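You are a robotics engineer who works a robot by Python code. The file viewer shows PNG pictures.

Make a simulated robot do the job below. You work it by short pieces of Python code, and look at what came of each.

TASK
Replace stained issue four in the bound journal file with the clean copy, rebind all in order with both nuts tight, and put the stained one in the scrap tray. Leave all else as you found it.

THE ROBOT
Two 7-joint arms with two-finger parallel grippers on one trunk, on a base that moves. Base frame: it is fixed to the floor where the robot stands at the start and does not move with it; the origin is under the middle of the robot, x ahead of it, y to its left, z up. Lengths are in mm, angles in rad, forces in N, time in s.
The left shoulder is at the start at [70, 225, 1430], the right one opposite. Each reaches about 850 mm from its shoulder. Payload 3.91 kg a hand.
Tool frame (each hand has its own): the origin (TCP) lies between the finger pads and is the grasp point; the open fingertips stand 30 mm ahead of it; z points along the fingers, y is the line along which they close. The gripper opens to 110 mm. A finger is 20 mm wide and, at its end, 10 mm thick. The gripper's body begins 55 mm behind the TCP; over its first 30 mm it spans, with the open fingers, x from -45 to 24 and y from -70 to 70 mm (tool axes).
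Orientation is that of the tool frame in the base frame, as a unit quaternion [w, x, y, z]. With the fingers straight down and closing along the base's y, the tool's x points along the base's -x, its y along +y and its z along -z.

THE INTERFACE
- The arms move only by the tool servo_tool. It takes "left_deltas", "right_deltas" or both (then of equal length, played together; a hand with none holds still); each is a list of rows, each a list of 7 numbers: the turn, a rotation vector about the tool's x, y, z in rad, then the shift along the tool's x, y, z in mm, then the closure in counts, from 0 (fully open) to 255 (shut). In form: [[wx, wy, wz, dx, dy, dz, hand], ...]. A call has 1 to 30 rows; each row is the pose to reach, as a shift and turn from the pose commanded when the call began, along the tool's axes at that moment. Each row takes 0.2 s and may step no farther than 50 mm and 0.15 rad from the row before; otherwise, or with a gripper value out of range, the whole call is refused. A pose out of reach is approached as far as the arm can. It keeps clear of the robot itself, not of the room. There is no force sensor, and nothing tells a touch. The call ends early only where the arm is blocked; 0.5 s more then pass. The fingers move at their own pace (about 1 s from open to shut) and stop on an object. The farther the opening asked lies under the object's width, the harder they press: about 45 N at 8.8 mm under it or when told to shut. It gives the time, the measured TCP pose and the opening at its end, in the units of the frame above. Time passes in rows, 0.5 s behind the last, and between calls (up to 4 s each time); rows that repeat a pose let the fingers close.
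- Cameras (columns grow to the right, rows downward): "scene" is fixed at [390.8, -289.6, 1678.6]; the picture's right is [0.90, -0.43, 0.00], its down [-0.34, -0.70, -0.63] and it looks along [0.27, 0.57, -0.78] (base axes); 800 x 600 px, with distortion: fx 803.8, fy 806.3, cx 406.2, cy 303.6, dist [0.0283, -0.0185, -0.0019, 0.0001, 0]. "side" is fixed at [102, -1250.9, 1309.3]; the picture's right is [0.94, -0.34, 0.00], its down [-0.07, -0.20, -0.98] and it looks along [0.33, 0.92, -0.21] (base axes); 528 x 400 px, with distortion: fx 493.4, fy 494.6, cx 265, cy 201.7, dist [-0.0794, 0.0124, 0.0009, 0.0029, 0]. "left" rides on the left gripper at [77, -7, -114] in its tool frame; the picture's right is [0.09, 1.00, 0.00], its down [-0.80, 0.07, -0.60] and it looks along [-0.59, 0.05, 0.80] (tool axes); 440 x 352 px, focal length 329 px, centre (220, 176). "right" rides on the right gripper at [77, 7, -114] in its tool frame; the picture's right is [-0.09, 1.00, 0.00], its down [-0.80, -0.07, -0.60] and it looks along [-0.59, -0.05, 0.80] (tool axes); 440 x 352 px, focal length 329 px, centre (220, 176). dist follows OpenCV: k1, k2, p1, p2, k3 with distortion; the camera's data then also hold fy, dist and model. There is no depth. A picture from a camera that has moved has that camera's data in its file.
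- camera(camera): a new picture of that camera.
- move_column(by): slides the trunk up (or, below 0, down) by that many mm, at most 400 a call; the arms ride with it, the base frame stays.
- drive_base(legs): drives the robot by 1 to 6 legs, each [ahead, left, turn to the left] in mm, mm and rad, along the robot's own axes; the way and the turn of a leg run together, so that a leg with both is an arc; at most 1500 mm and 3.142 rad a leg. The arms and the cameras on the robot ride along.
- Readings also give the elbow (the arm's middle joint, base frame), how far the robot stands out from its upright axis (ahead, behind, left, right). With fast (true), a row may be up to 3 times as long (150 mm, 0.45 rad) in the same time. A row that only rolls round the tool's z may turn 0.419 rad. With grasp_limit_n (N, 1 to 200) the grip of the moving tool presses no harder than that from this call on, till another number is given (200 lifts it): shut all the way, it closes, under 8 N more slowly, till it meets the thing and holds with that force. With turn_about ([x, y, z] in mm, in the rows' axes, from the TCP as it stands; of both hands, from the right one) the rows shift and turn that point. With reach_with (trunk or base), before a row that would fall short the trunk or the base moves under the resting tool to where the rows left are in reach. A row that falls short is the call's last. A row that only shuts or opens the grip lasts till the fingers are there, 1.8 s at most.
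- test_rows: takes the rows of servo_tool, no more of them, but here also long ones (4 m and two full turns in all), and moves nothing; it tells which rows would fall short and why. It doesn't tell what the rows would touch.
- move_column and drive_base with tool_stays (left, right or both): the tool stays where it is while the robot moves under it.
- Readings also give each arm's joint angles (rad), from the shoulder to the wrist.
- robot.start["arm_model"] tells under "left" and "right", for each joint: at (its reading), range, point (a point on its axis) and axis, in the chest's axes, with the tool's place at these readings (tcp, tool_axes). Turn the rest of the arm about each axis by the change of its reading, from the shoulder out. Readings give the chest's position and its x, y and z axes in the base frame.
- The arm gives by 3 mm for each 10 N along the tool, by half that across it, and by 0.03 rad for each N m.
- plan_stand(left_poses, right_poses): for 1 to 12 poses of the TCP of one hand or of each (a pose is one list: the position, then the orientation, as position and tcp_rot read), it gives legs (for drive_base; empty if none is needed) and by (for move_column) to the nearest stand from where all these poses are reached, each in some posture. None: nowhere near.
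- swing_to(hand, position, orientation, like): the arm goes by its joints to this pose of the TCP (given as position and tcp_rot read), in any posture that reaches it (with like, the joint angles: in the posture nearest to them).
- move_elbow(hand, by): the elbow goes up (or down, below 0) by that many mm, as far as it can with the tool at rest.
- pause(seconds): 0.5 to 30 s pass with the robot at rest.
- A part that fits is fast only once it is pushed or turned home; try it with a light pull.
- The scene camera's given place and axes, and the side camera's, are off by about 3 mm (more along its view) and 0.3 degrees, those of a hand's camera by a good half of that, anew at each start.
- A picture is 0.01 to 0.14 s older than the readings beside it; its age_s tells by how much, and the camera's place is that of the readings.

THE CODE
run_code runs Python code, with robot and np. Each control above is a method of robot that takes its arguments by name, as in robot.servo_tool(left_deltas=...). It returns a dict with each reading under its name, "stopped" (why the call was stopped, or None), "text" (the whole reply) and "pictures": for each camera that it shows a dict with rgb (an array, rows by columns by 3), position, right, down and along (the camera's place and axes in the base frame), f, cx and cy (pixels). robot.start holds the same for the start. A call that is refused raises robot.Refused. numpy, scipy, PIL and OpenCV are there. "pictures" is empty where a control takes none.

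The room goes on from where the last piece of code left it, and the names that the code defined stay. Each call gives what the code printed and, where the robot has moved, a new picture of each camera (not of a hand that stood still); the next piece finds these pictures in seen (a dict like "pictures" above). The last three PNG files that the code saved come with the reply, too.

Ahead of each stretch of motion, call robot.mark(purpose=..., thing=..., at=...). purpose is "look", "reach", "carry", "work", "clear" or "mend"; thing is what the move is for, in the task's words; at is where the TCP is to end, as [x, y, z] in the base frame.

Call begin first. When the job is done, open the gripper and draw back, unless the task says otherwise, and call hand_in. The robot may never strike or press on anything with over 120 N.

Request:
begin()

```text
The code runs in /workdir/runs/start0.
time: 0.0
left_position: [500.9, 393.5, 997.7]
left_tcp_rot: [-0.001, 0.0, 1.0, 0.0]
left_gripper_width: 109.9
left_joint angles: [0.262, 0.11, 0.337, 1.456, 0.094, -1.738, -0.445]
left_elbow: [164.1, 263.8, 1146.7]
right_position: [366.4, -80.9, 1070.5]
right_tcp_rot: [-0.001, 0.0, 1.0, -0.001]
right_gripper_width: 109.7
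right_joint angles: [-0.143, -0.105, -0.314, 2.094, -0.342, -2.011, 0.611]
right_elbow: [48.0, -187.9, 1132.4]
trunk travel left (down, up): [-926.0, 14.0]
robot x, y, heading: [0.9, 2.8, -0.003]
stands out: [552.0, 265.0, 466.0, 284.0]
chest position: [4.0, 1.7, 1431.2]
chest axes: [[1.0, 0.0, -0.003], [0.0, 1.0, -0.0011], [0.003, 0.0011, 1.0]]
at 0 s; pictures: scene, right, left, side
```

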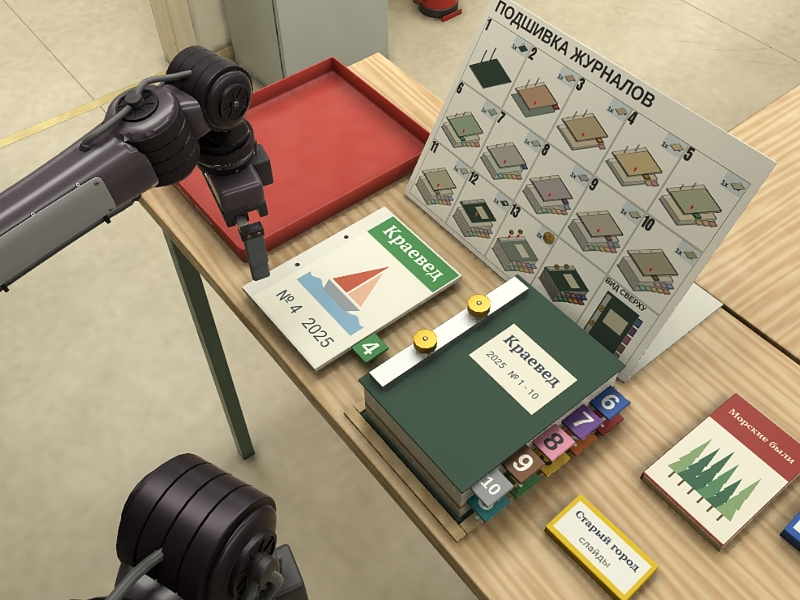

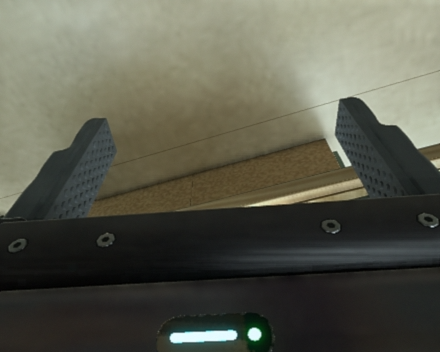

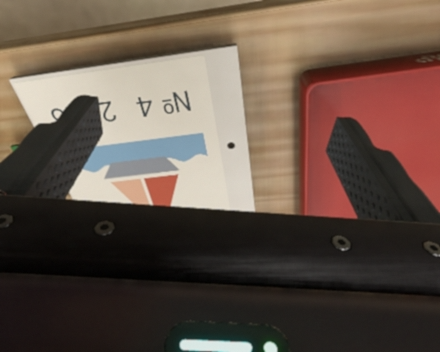

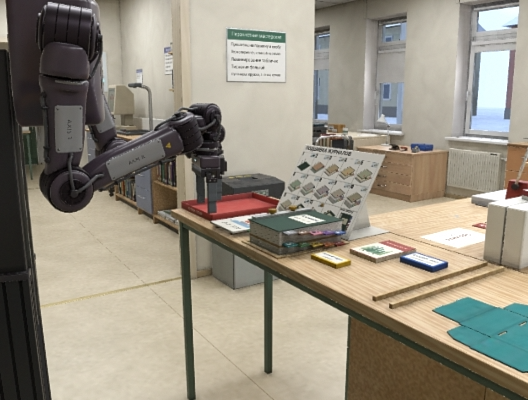

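```python
import cv2, json
from PIL import Image
S=robot.start
print(S.keys())
for k,v in S.items():
    if k not in('pictures',): print(k, v)
for k,v in S['pictures'].items():
    print(k,{a:b for a,b in v.items() if a!='rgb'}, v['rgb'].shape)
def crop(img,x0,y0,x1,y1,s,name):
    c=cv2.resize(img[y0:y1,x0:x1],None,fx=s,fy=s,interpolation=cv2.INTER_CUBIC)
    Image.fromarray(c).save(name)
sc=S['pictures']['scene']['rgb']
crop(sc,400,0,790,390,3,'a.png')
crop(sc,330,260,650,560,4,'b.png')
crop(S['pictures']['side']['rgb'],160,130,460,310,4,'c.png')
```

```text
dict_keys(['stopped', 'text', 'time', 'left_position', 'left_tcp_rot', 'left_gripper_width', 'left_joint angles', 'left_elbow', 'right_position', 'right_tcp_rot', 'right_gripper_width', 'right_joint angles', 'right_elbow', 'trunk travel left (down, up)', 'robot x, y, heading', 'stands out', 'chest position', 'chest axes', 'pictures', 'arm_model'])
stopped None
text time: 0.0
left_position: [500.9, 393.5, 997.7]
left_tcp_rot: [-0.001, 0.0, 1.0, 0.0]
left_gripper_width: 109.9
left_joint angles: [0.262, 0.11, 0.337, 1.456, 0.094, -1.738, -0.445]
left_elbow: [164.1, 263.8, 1146.7]
right_position: [366.4, -80.9, 1070.5]
right_tcp_rot: [-0.001, 0.0, 1.0, -0.001]
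right_gripper_width: 109.7
right_joint angles: [-0.143, -0.105, -0.314, 2.094, -0.342, -2.011, 0.611]
right_elbow: [48.0, -187.9, 1132.4]
trunk travel left (down, up): [-926.0, 14.0]
robot x, y, heading: [0.9, 2.8, -0.003]
stands out: [552.0, 265.0, 466.0, 284.0]
chest position: [4.0, 1.7, 1431.2]
chest axes: [[1.0, 0.0, -0.003], [0.0, 1.0, -0.0011], [0.003, 0.0011, 1.0]]
time 0.0
left_position [500.9, 393.5, 997.7]
left_tcp_rot [-0.001, 0.0, 1.0, 0.0]
left_gripper_width 109.9
left_joint angles [0.262, 0.11, 0.337, 1.456, 0.094, -1.738, -0.445]
left_elbow [164.1, 263.8, 1146.7]
right_position [366.4, -80.9, 1070.5]
right_tcp_rot [-0.001, 0.0, 1.0, -0.001]
right_gripper_width 109.7
right_joint angles [-0.143, -0.105, -0.314, 2.094, -0.342, -2.011, 0.611]
right_elbow [48.0, -187.9, 1132.4]
trunk travel left (down, up) [-926.0, 14.0]
robot x, y, heading [0.9, 2.8, -0.003]
stands out [552.0, 265.0, 466.0, 284.0]
chest position [4.0, 1.7, 1431.2]
chest axes [[1.0, 0.0, -0.003], [0.0, 1.0, -0.0011], [0.003, 0.0011, 1.0]]
arm_model {'left': {'at': [0.26232, 0.11065, 0.33615, 1.4563, 0.09425, -1.73905, -0.44593], 'range': [[-1.15192, 2.96706], [-0.40143, 2.56563], [-2.56563, 2.56563], [0.03491, 2.51327], [-1.46608, 1.46608], [-2.00713, 2.00713], [-3.00197, 3.00197]], 'point': [[65.7, 153.5, 0.6], [65.7, 223.5, 0.6], [89.2, 233.5, -85.7], [161.9, 263.5, -281.4], [428.8, 361.3, -252.2], [495.4, 393.2, -239.3], [495.7, 393.3, -294.3]], 'axis': [[0.0, -1.0, -0.0011], [0.965, -0.0003, 0.2622], [-0.2606, -0.1115, 0.959], [0.3457, -0.9382, -0.0151], [-0.1559, -0.0733, 0.985], [0.4313, -0.9022, 0.0011], [-0.005, -0.0012, 1.0]], 'slides': [False, False, False, False, False, False, False], 'tcp': [496.4, 393.4, -429.3], 'tool_axes': [[-1.0, 0.0, -0.005], [0.0, 1.0, 0.0012], [0.005, 0.0012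, -1.0]]}, 'right': {'at': [-0.14277, -0.10455, -0.31381, 2.09422, -0.34208, -2.01027, 0.61034], 'range': [[-1.15192, 2.96706], [-0.40143, 2.56563], [-2.56563, 2.56563], [0.03491, 2.51327], [-1.46608, 1.46608], [-2.00713, 2.00713], [-3.00197, 3.00197]], 'point': [[65.7, -156.5, 0.2], [65.7, -226.5, 0.2], [53.3, -217.0, -88.5], [43.1, -188.7, -297.3], [303.5, -123.1, -199.8], [359.0, -84.2, -167.5], [359.2, -84.1, -222.5]], 'axis': [[0.0, -1.0, -0.0011], [-0.9903, -0.0001, 0.1393], [-0.1385, 0.1054, -0.9847], [0.2918, -0.9458, -0.1423], [0.3532, 0.2448, -0.903], [0.5731, -0.8195, 0.0019], [0.005, 0.0011, -1.0]], 'slides': [False, False, False, False, False, False, False], 'tcp': [359.9, -84.0, -357.5], 'tool_axes': [[-1.0, 0.0, -0.005], [0.0, 1.0, 0.0011], [0.005, 0.0011, -1.0]]}}
scene {'position': array([ 390.8, -289.6, 1678.6]), 'right': array([ 0.9018, -0.4322,  0.    ]), 'down': array([-0.3363, -0.7017, -0.6281]), 'along': array([ 0.2715,  0.5664, -0.7781]), 'f': 803.8, 'cx': 406.2, 'cy': 303.6, 'fy': 806.3, 'dist': array([ 0.0283, -0.0185, -0.0019,  0.0001,  0.    ]), 'model': 'radial', 'age_s': 0.072} (600, 800, 3)
right {'position': array([ 290.7,  -75.7, 1185.4]), 'right': array([ 0.0887,  0.996 , -0.0021]), 'down': array([ 0.8012, -0.0701,  0.5944]), 'along': array([ 0.5919, -0.0544, -0.8042]), 'f': 329.4, 'cx': 220.0, 'cy': 176.0, 'age_s': 0.047} (352, 440, 3)
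left {'position': array([ 423.6,  389.7, 1110. ]), 'right': array([-8.820e-02,  9.961e-01, -3.000e-04]), 'down': array([0.8013, 0.0711, 0.594 ]), 'along': array([ 0.5917,  0.0521, -0.8044]), 'f': 329.4, 'cx': 220.0, 'cy': 176.0, 'age_s': 0.026} (352, 440, 3)
side {'position': array([  102. , -1250.9,  1309.3]), 'right': array([ 0.9414, -0.3372,  0.    ]), 'down': array([-0.0701, -0.1958, -0.9781]), 'along': array([ 0.3298,  0.9209, -0.208 ]), 'f': 493.4, 'cx': 265.0, 'cy': 201.7, 'fy': 494.6, 'dist': array([-0.0794,  0.0124,  0.0009,  0.0029,  0.    ]), 'model': 'radial', 'age_s': 0.086} (400, 528, 3)
at 0 s; pictures: a.png, b.png, c.png
```

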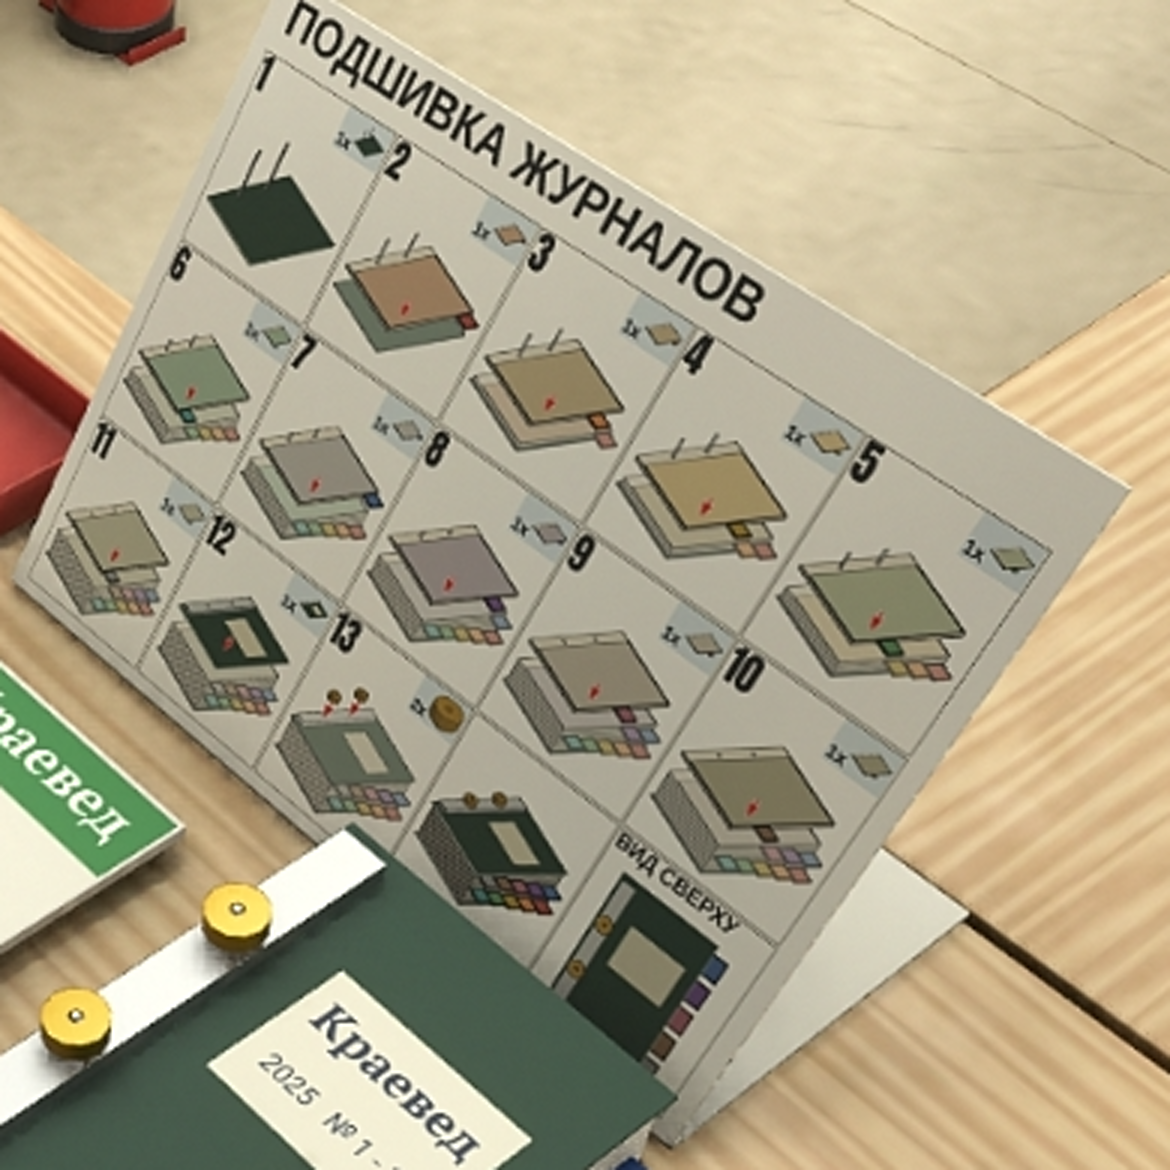

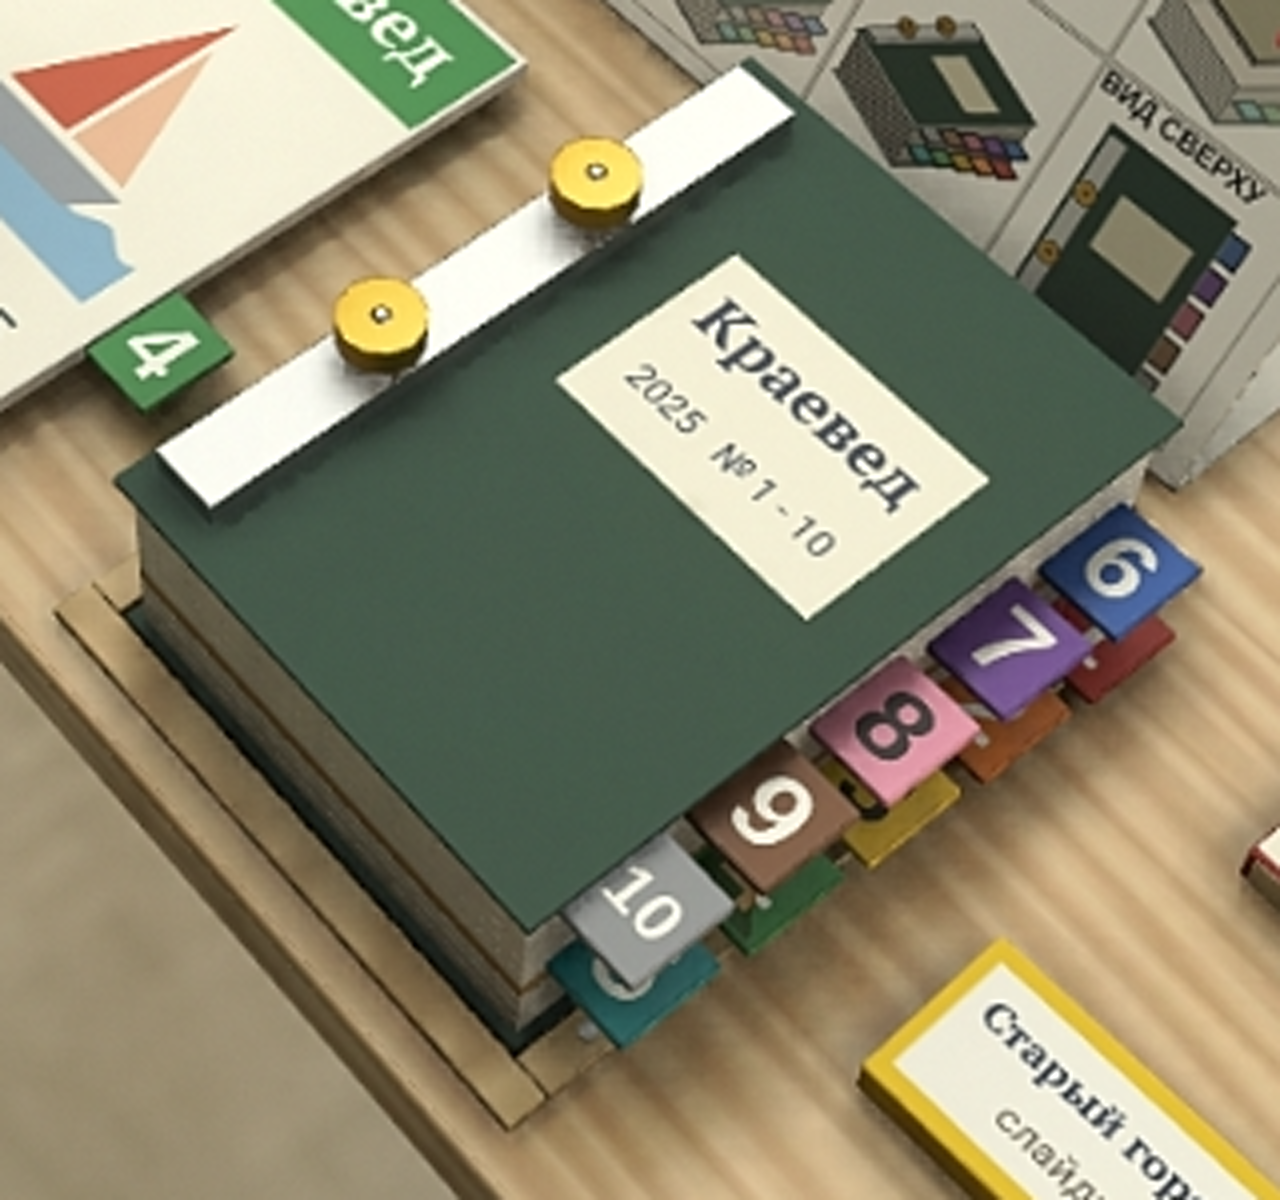

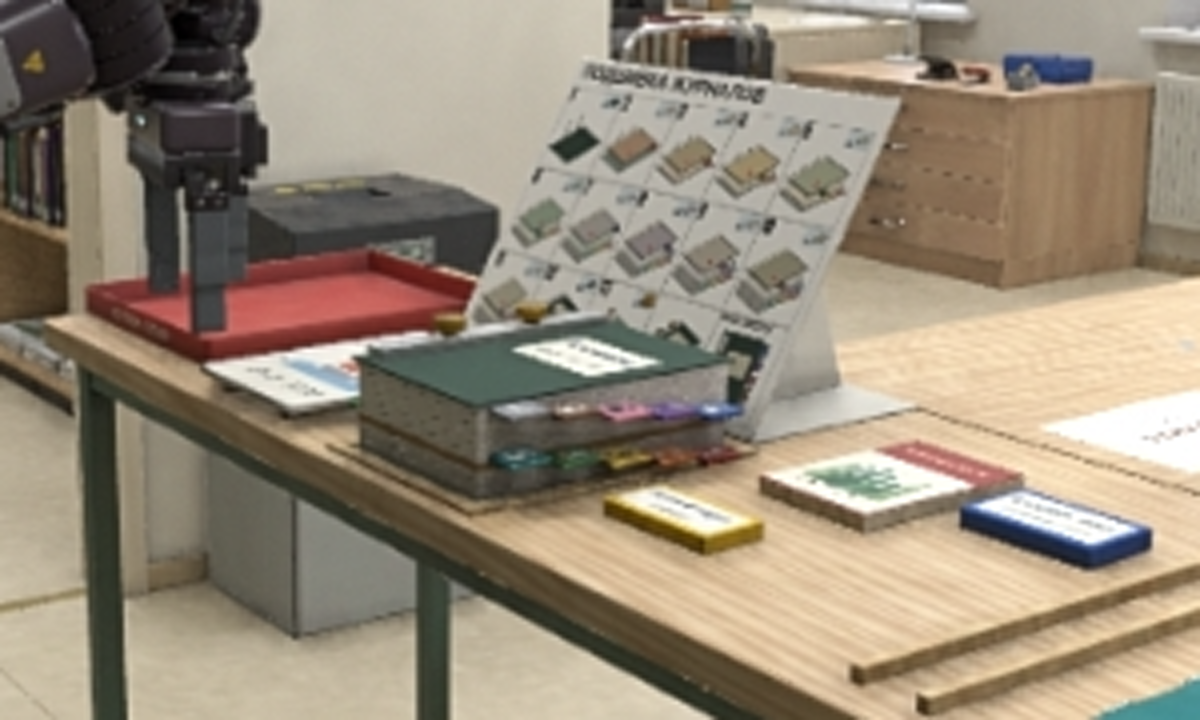

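```python
from scipy.spatial.transform import Rotation as Rot
np.set_printoptions(precision=2,suppress=True,linewidth=150)
def K_of(c): return np.array([[c['f'],0,c['cx']],[0,c.get('fy',c['f']),c['cy']],[0,0,1.]])
def Rc(c):
    M=np.array([c['right'],c['down'],c['along']],float)
    u,s,vt=np.linalg.svd(M); return u@vt
def dist_of(c): return np.array(c.get('dist',[0,0,0,0,0]),float)
def proj(c,P):
    P=np.atleast_2d(np.array(P,float))
    Q=(P-np.array(c['position']))@Rc(c).T
    p,_=cv2.projectPoints(Q,np.zeros(3),np.zeros(3),K_of(c),dist_of(c))
    return p.reshape(-1,2)
def ray(c,uv):
    p=cv2.undistortPoints(np.array(uv,float).reshape(-1,1,2),K_of(c),dist_of(c)).reshape(-1,2)[0]
    d=Rc(c).T@np.array([p[0],p[1],1.]); return np.array(c['position'],float),d/np.linalg.norm(d)
def onz(c,uv,z):
    o,d=ray(c,uv); return o+d*(z-o[2])/d[2]
def tri(*obs):
    A=np.zeros((3,3));b=np.zeros(3);rs=[]
    for c,uv in obs:
        o,d=ray(c,uv);M=np.eye(3)-np.outer(d,d);A+=M;b+=M@o;rs.append((o,M))
    P=np.linalg.solve(A,b)
    return P,[round(float(np.linalg.norm(M@(P-o))),2) for o,M in rs]
def zoom(img,x0,y0,x1,y1,s,name,step=10,gamma=1.0,pts=None):
    c=img[y0:y1,x0:x1]
    if gamma!=1: c=(255*(c/255.)**gamma).astype(np.uint8)
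    c=cv2.resize(c,None,fx=s,fy=s,interpolation=cv2.INTER_CUBIC).copy()
    if step:
      for x in range((x0//step+1)*step,x1,step):
        X=int((x-x0+.5)*s); cv2.line(c,(X,0),(X,8),(255,0,0),1); cv2.putText(c,str(x),(X-12,20),0,0.4,(255,0,0),1)
      for y in range((y0//step+1)*step,y1,step):
        Y=int((y-y0+.5)*s); cv2.line(c,(0,Y),(8,Y),(255,0,0),1); cv2.putText(c,str(y),(10,Y+4),0,0.4,(255,0,0),1)
    if pts is not None:
        for p in pts:
            X=int(round((p[0]-x0+.5)*s-.5));Y=int(round((p[1]-y0+.5)*s-.5))
            cv2.drawMarker(c,(X,Y),(255,0,255),cv2.MARKER_CROSS,9,1)
    Image.fromarray(c).save(name)
P0=S['pictures']
sc0=P0['scene'];sd0=P0['side'];l0=P0['left'];r0=P0['right']
zoom(sd0['rgb'],200,195,360,270,9,'a.png',gamma=.8)
zoom(sc0['rgb'],230,190,480,400,5,'b.png')
zoom(l0['rgb'],0,0,440,240,3,'c.png',step=20)
```

```text
at 0 s; pictures: a.png, b.png, c.png
```

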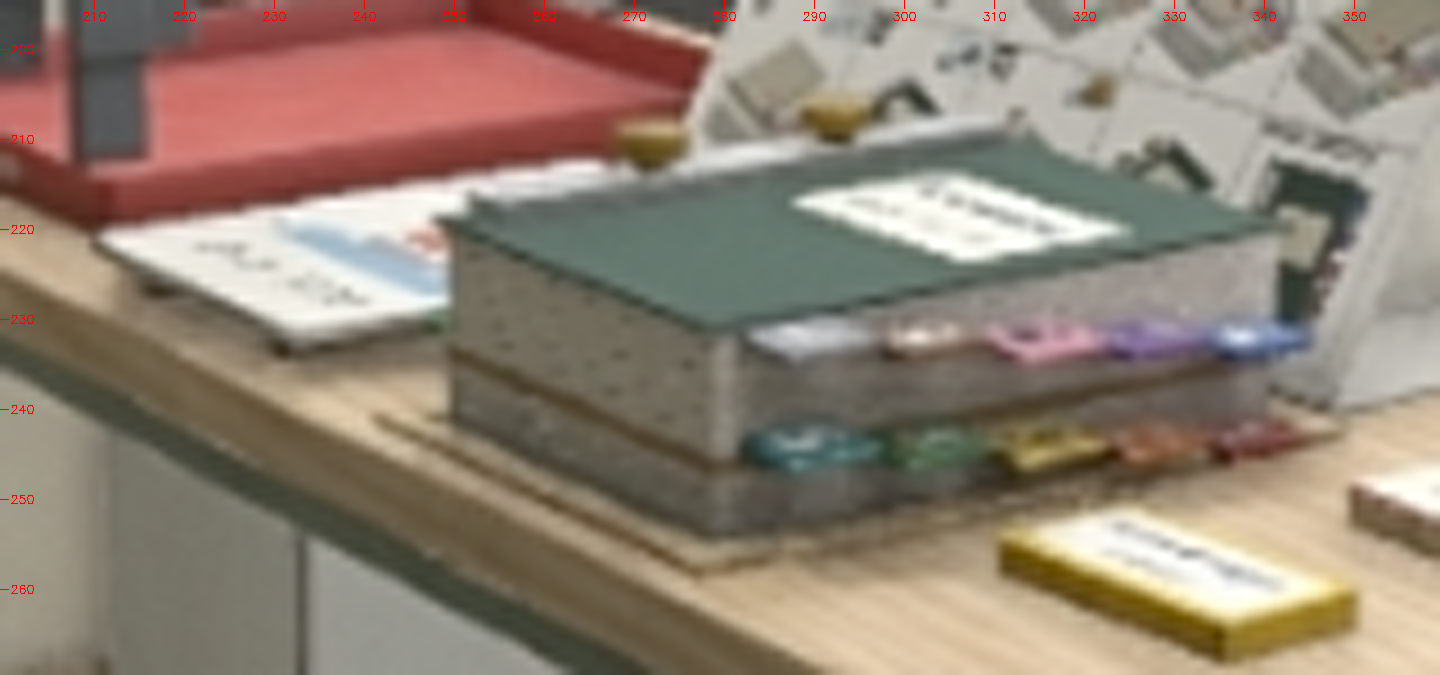

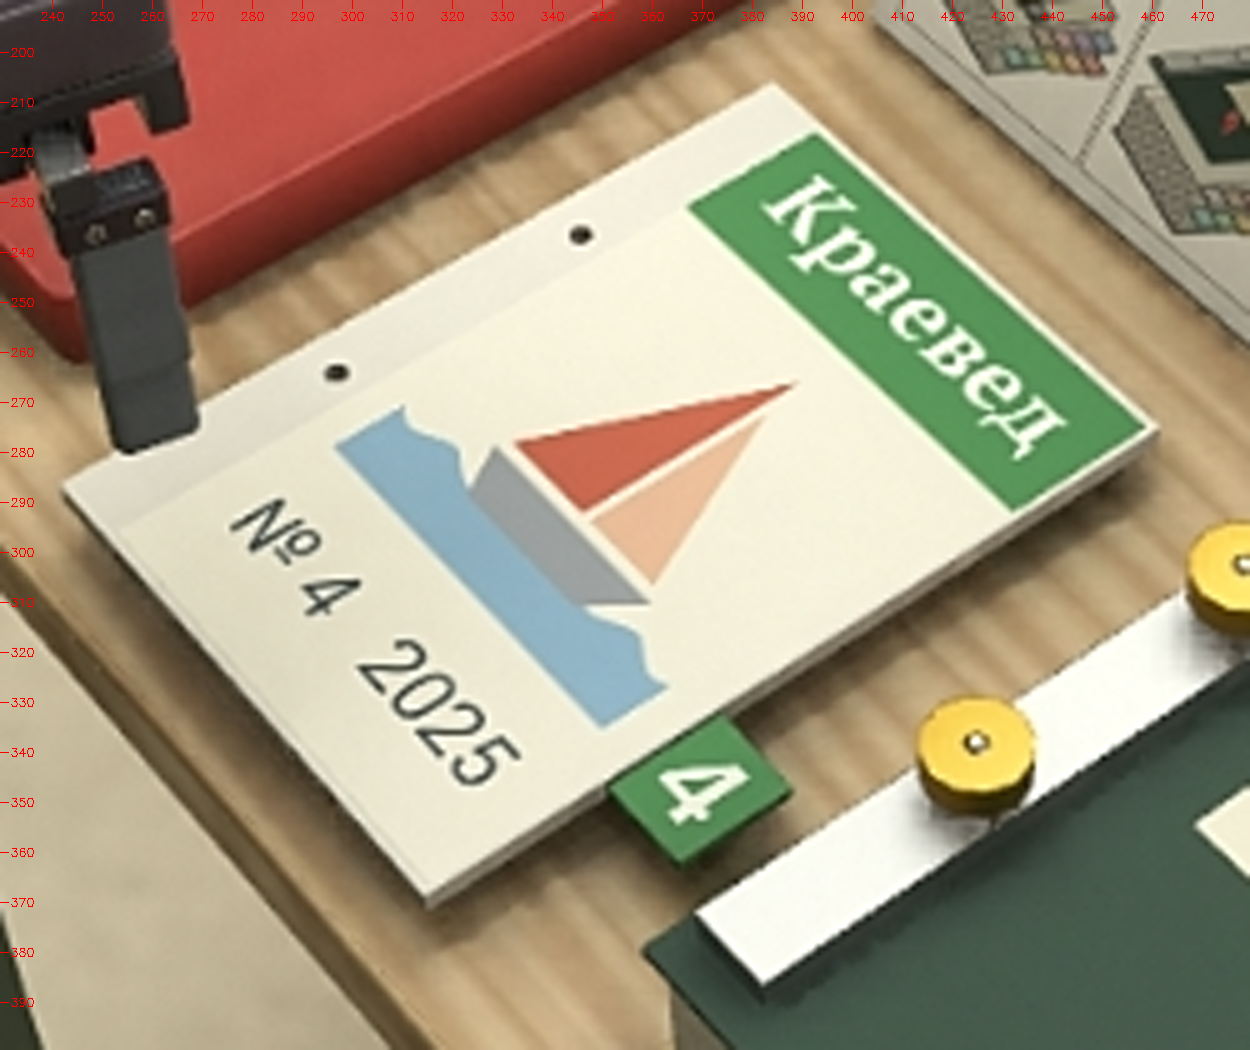

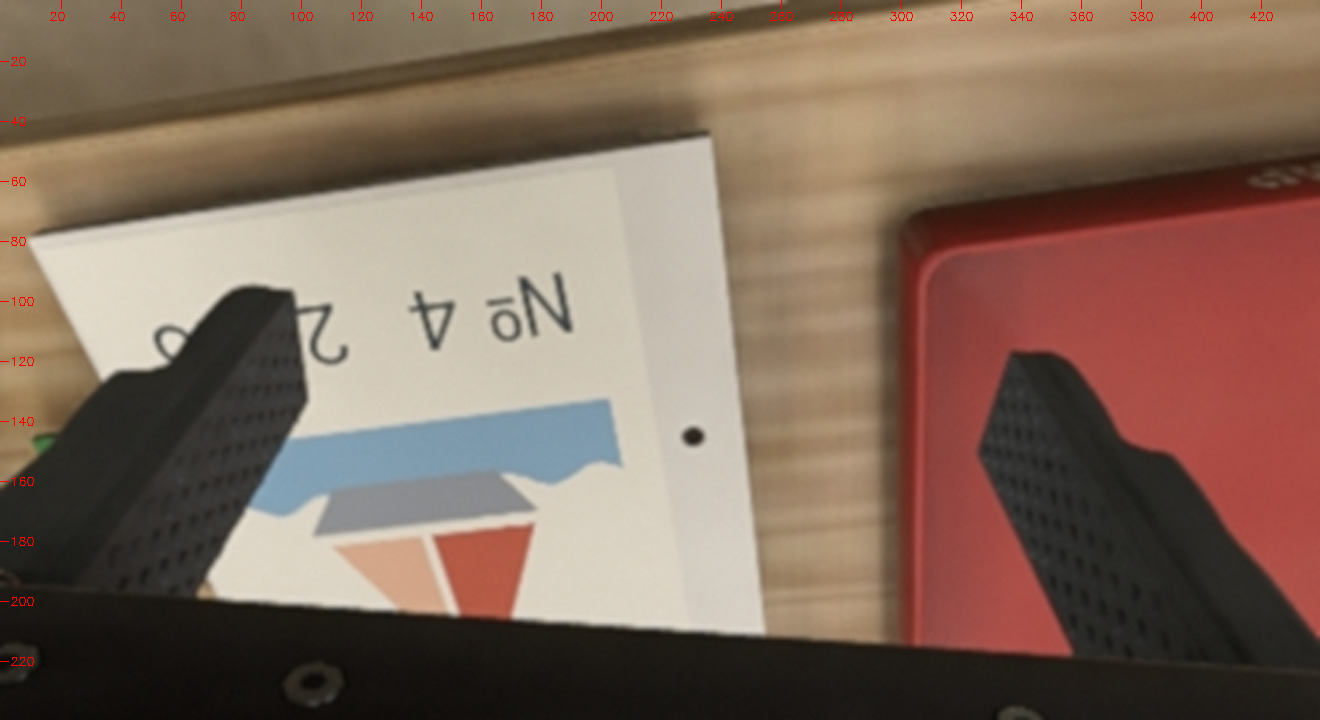

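```python
def zp(x0,y0,s,X,Y): return (x0+(X+.5)/s-.5,y0+(Y+.5)/s-.5)
sd=lambda X,Y: zp(200,195,9,X,Y)
b1=lambda X,Y: zp(330,260,4,X,Y)
b2=lambda X,Y: zp(230,190,5,X,Y)
lf=lambda X,Y: zp(0,0,3,X,Y)
pts={
'cover near-left':[(sc0,b1(117,481)),(sd0,sd(437,220))],
'cover near-right':[(sc0,b1(530,930)),(sd0,sd(712,328))],
'cover far-right':[(sc0,b1(1184,424)),(sd0,sd(1292,226))],
'cover far-left':[(sc0,b1(750,58)),(sd0,sd(1022,135))],
'nut near':[(sc0,b1(380,314)),(sd0,sd(650,124))],
'nut far':[(sc0,b1(596,171)),(sd0,sd(836,100))],
'clean near-left':[(sc0,b2(62,486)),(sd0,sd(92,236)),(l0,lf(711,137))],
'clean near-right':[(sc0,b2(428,897)),(sd0,sd(300,338)),(l0,lf(28,242))],
'hole':[(sc0,b2(337,372)),(l0,lf(693,437))],
'frame near-right':[(sc0,b1(512,1125)),(sd0,sd(700,570))],
'frame near-left':[(sc0,b1(55,612)),(sd0,sd(376,416))],
'label a':[(sc0,b1(556,380)),(sd0,sd(790,203))],
'label b':[(sc0,b1(808,620)),(sd0,sd(965,262))],
'label c':[(sc0,b1(989,480)),(sd0,sd(1132,230))],
'yellow':[(sc0,b1(862,1072)),(sd0,sd(1000,538))],
}
for k,v in pts.items(): print(k,*tri(*v))
zoom(sd0['rgb'],300,180,528,400,5,'a.png')
zoom(sc0['rgb'],440,360,660,550,6,'b.png',gamma=.8)
zoom(sc0['rgb'],330,350,500,550,6,'c.png',gamma=.6)
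```

```text
cover near-left [556.64 176.27 935.85] [0.4, 0.4]
cover near-right [595.12   9.11 936.98] [0.61, 0.61]
cover far-right [831.08  64.67 937.02] [0.55, 0.55]
cover far-left [800.53 234.45 933.22] [6.78, 6.78]
nut near [637.12 178.18 963.46] [0.43, 0.43]
nut far [716.14 197.7  962.15] [0.28, 0.28]
clean near-left [486.76 406.54 881.  ] [2.64, 1.23, 3.75]
clean near-right [525.61 246.62 878.67] [2.97, 1.5, 3.54]
hole [564.54 411.88 880.55] [3.42, 3.42]
frame near-right [584.96  -8.   863.65] [0.71, 0.71]
frame near-left [537.54 187.32 864.02] [0.05, 0.05]
label a [680.59 153.37 937.07] [0.55, 0.55]
label b [703.57  55.42 937.68] [0.7, 0.7]
label c [772.03  71.3  938.79] [0.4, 0.4]
yellow [673.09 -38.62 873.72] [0.29, 0.29]
at 0 s; pictures: a.png, b.png, c.png
```

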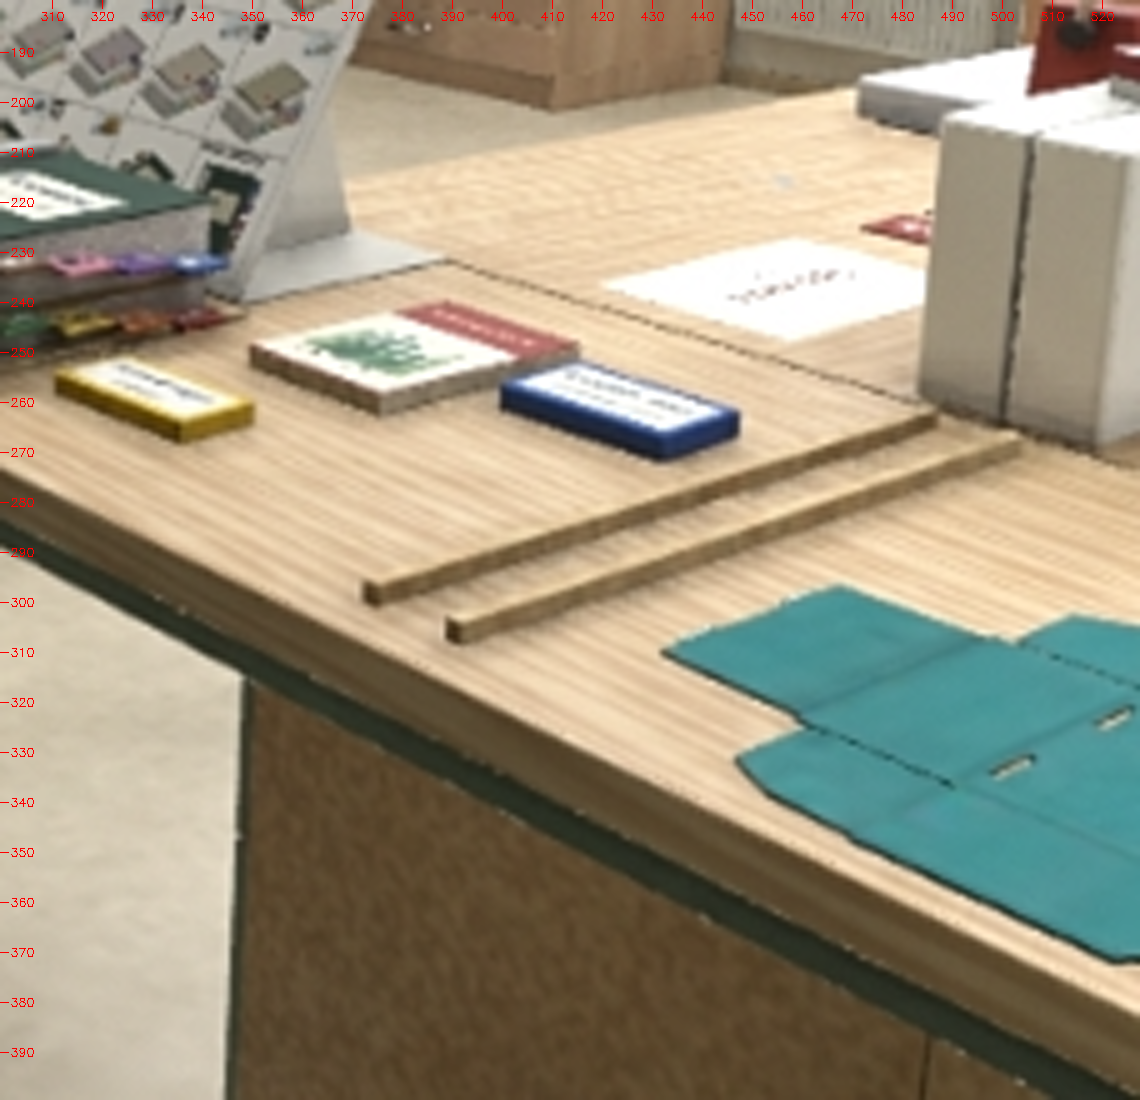

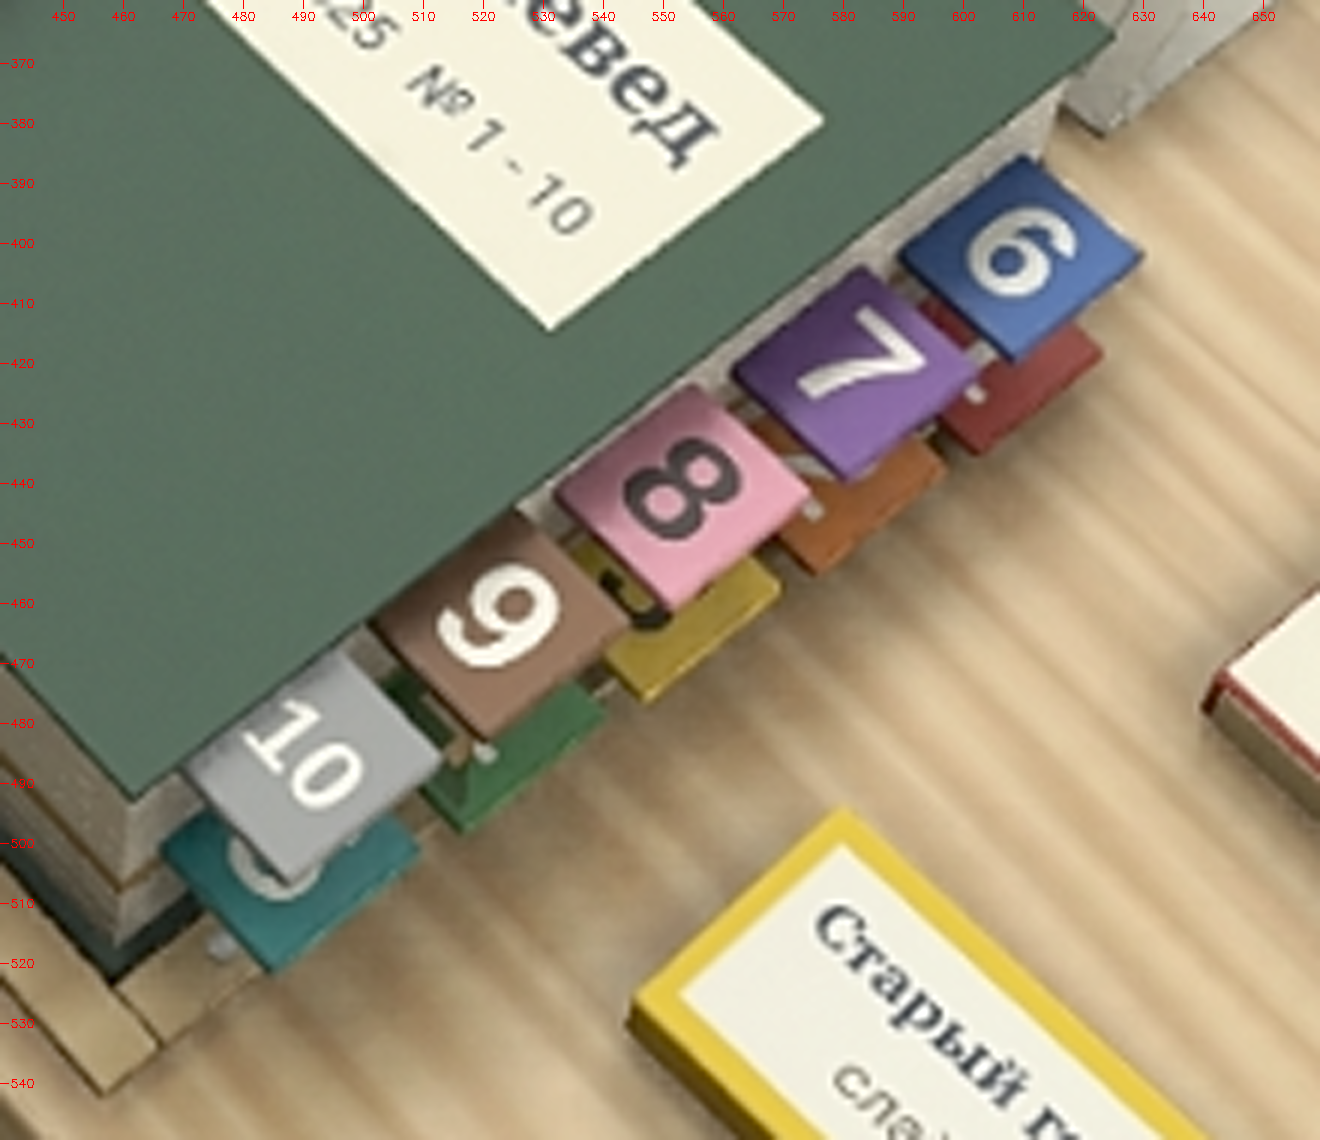

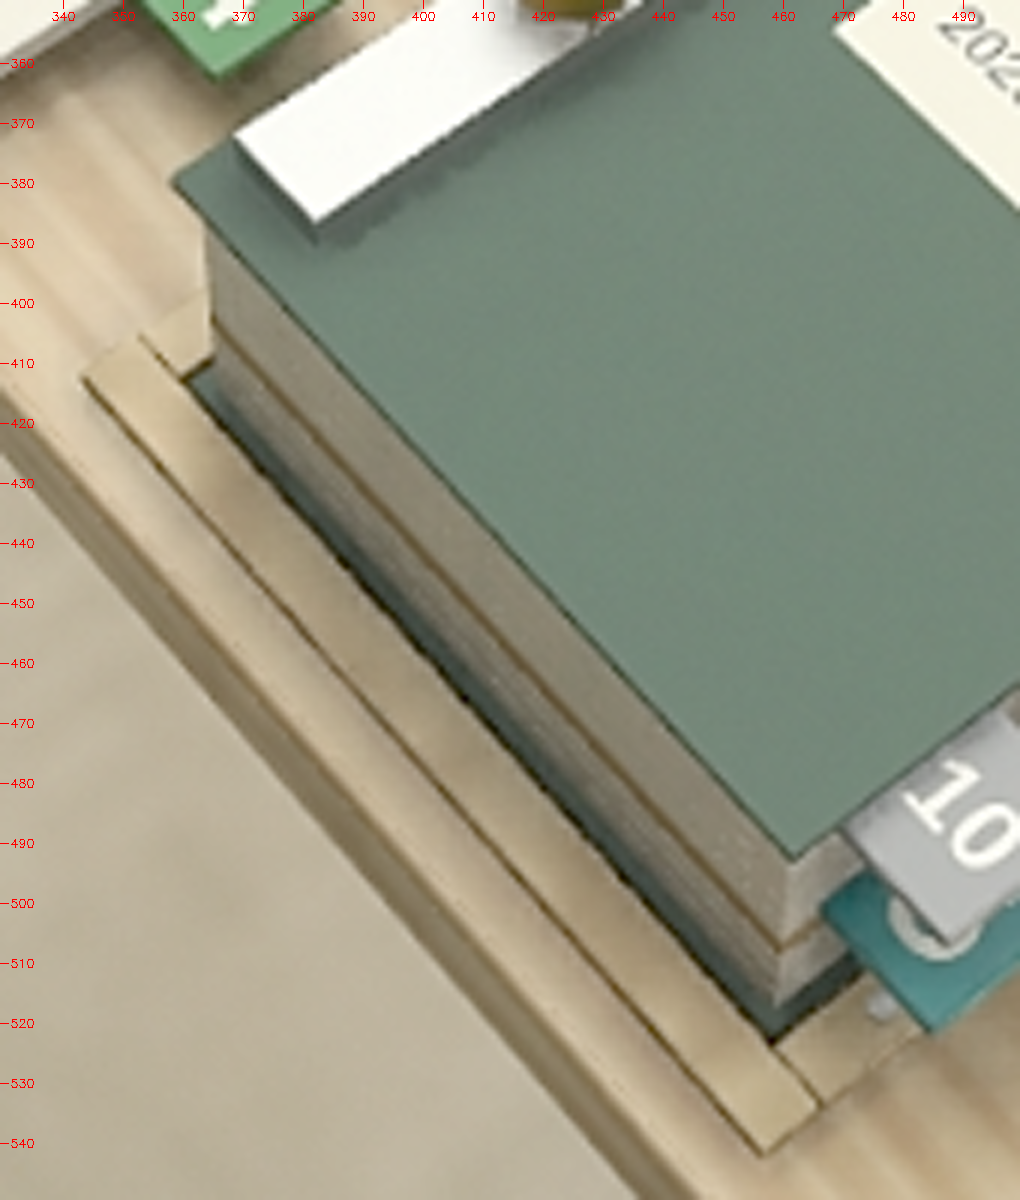

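```python
th=np.arctan2(64.67-9.11,831.08-595.12); print(np.degrees(th))
U=np.array([np.cos(th),np.sin(th),0]);V=np.array([-np.sin(th),np.cos(th),0]);Z=np.array([0,0,1.])
O=np.array([637.1,178.2,0])  # near post
def W(u,v,z): return O+U*u+V*v+Z*z
def F(P):
    P=np.array(P,float);d=P-O; return np.array([d@U,d@V,P[2]])
def rect(c,z,u0,u1,v0,v1,s,name=None,step=50,gamma=1):
    # picture: up=+u, left=+v
    us=np.arange(u1,u0,-1/s);vs=np.arange(v1,v0,-1/s)
    uu,vv=np.meshgrid(us,vs,indexing='ij')
    P=O+uu[...,None]*U+vv[...,None]*V+z*Z
    Q=(P.reshape(-1,3)-np.array(c['position']))@Rc(c).T
    x=Q[:,0]/Q[:,2];y=Q[:,1]/Q[:,2];k1,k2,p1,p2,k3=dist_of(c);r2=x*x+y*y
    rad=1+k1*r2+k2*r2**2
    xd=x*rad+2*p1*x*y+p2*(r2+2*x*x);yd=y*rad+p1*(r2+2*y*y)+2*p2*x*y
    mx=(c['f']*xd+c['cx']);my=(c.get('fy',c['f'])*yd+c['cy'])
    bad=(Q[:,2]<=0)|(r2>1.2); mx[bad]=-10
    im=cv2.remap(c['rgb'],mx.reshape(uu.shape).astype(np.float32),my.reshape(uu.shape).astype(np.float32),cv2.INTER_CUBIC)
    if gamma!=1: im=(255*(im/255.)**gamma).astype(np.uint8)
    raw=im.copy()
    if step:
        for u in range(int(np.ceil(u0/step))*step,int(u1),step):
            Y=int(round((u1-u)*s)); 
            ov=im.copy();cv2.line(ov,(0,Y),(im.shape[1],Y),(0,0,255),1);im=cv2.addWeighted(ov,.35,im,.65,0); cv2.putText(im,str(u),(2,Y-2),0,.4,(255,0,0),1)
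        for v in range(int(np.ceil(v0/step))*step,int(v1),step):
            X=int(round((v1-v)*s)); 
            ov=im.copy();cv2.line(ov,(X,0),(X,im.shape[0]),(0,0,255),1);im=cv2.addWeighted(ov,.35,im,.65,0); cv2.putText(im,str(v),(X+2,12),0,.4,(255,0,0),1)
    if name: Image.fromarray(im).save(name)
    return raw
for k,v in pts.items(): print(k,F(tri(*v)[0]))
rect(sc0,860,-200,450,-550,600,1.2,'a.png')
rect(sd0,860,-200,600,-1100,600,.8,'b.png',step=100)
rect(sc0,936.5,-120,200,-220,40,4,'c.png',step=20)
s2=lambda X,Y: zp(300,180,5,X,Y)
for n,p in dict(l1n=(372,604),l1f=(940,424),l2n=(455,644),l2f=(1020,447),teal=(661,655),teal2=(840,586),teal3=(736,760),blue=(668,461),blue2=(738,440),blue3=(500,406),book=(381,415),yel=(182,444),box=(918,396)).items(): print(n,F(onz(sd0,s2(*p),860)))
```

```text
13.249722838904795
cover near-left [-78.76  16.56 935.85]
cover near-right [ -79.62 -154.96  936.98]
cover far-right [ 162.79 -154.97  937.02]
cover far-left [171.98  17.3  933.22]
nut near [  0.01  -0.02 963.46]
nut far [ 81.41   0.86 962.15]
clean near-left [-94.   256.71 881.  ]
clean near-right [-92.84  92.15 878.67]
hole [-17.07 244.09 880.55]
frame near-right [ -93.43 -169.29  863.65]
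frame near-left [-94.82  31.69 864.02]
label a [ 36.64 -34.13 937.07]
label b [  36.56 -134.74  937.68]
label c [ 106.84 -134.98  938.79]
yellow [ -14.66 -219.3   873.72]
l1n [ -75.14 -529.04  860.  ]
l1f [ 365.27 -528.04  860.  ]
l2n [ -76.34 -580.52  860.  ]
l2f [ 367.47 -575.    860.  ]
teal [ -10.79 -638.65  860.  ]
teal2 [ 120.04 -636.11  860.  ]
teal3 [ -66.41 -720.    860.  ]
blue [ 190.72 -481.4   860.  ]
blue2 [ 249.41 -481.28  860.  ]
blue3 [ 184.98 -369.84  860.  ]
book [ 117.8  -343.74  860.  ]
yel [  -6.   -318.88  860.  ]
box [ 398.75 -492.13  860.  ]
at 0 s; pictures: a.png, b.png, c.png
```

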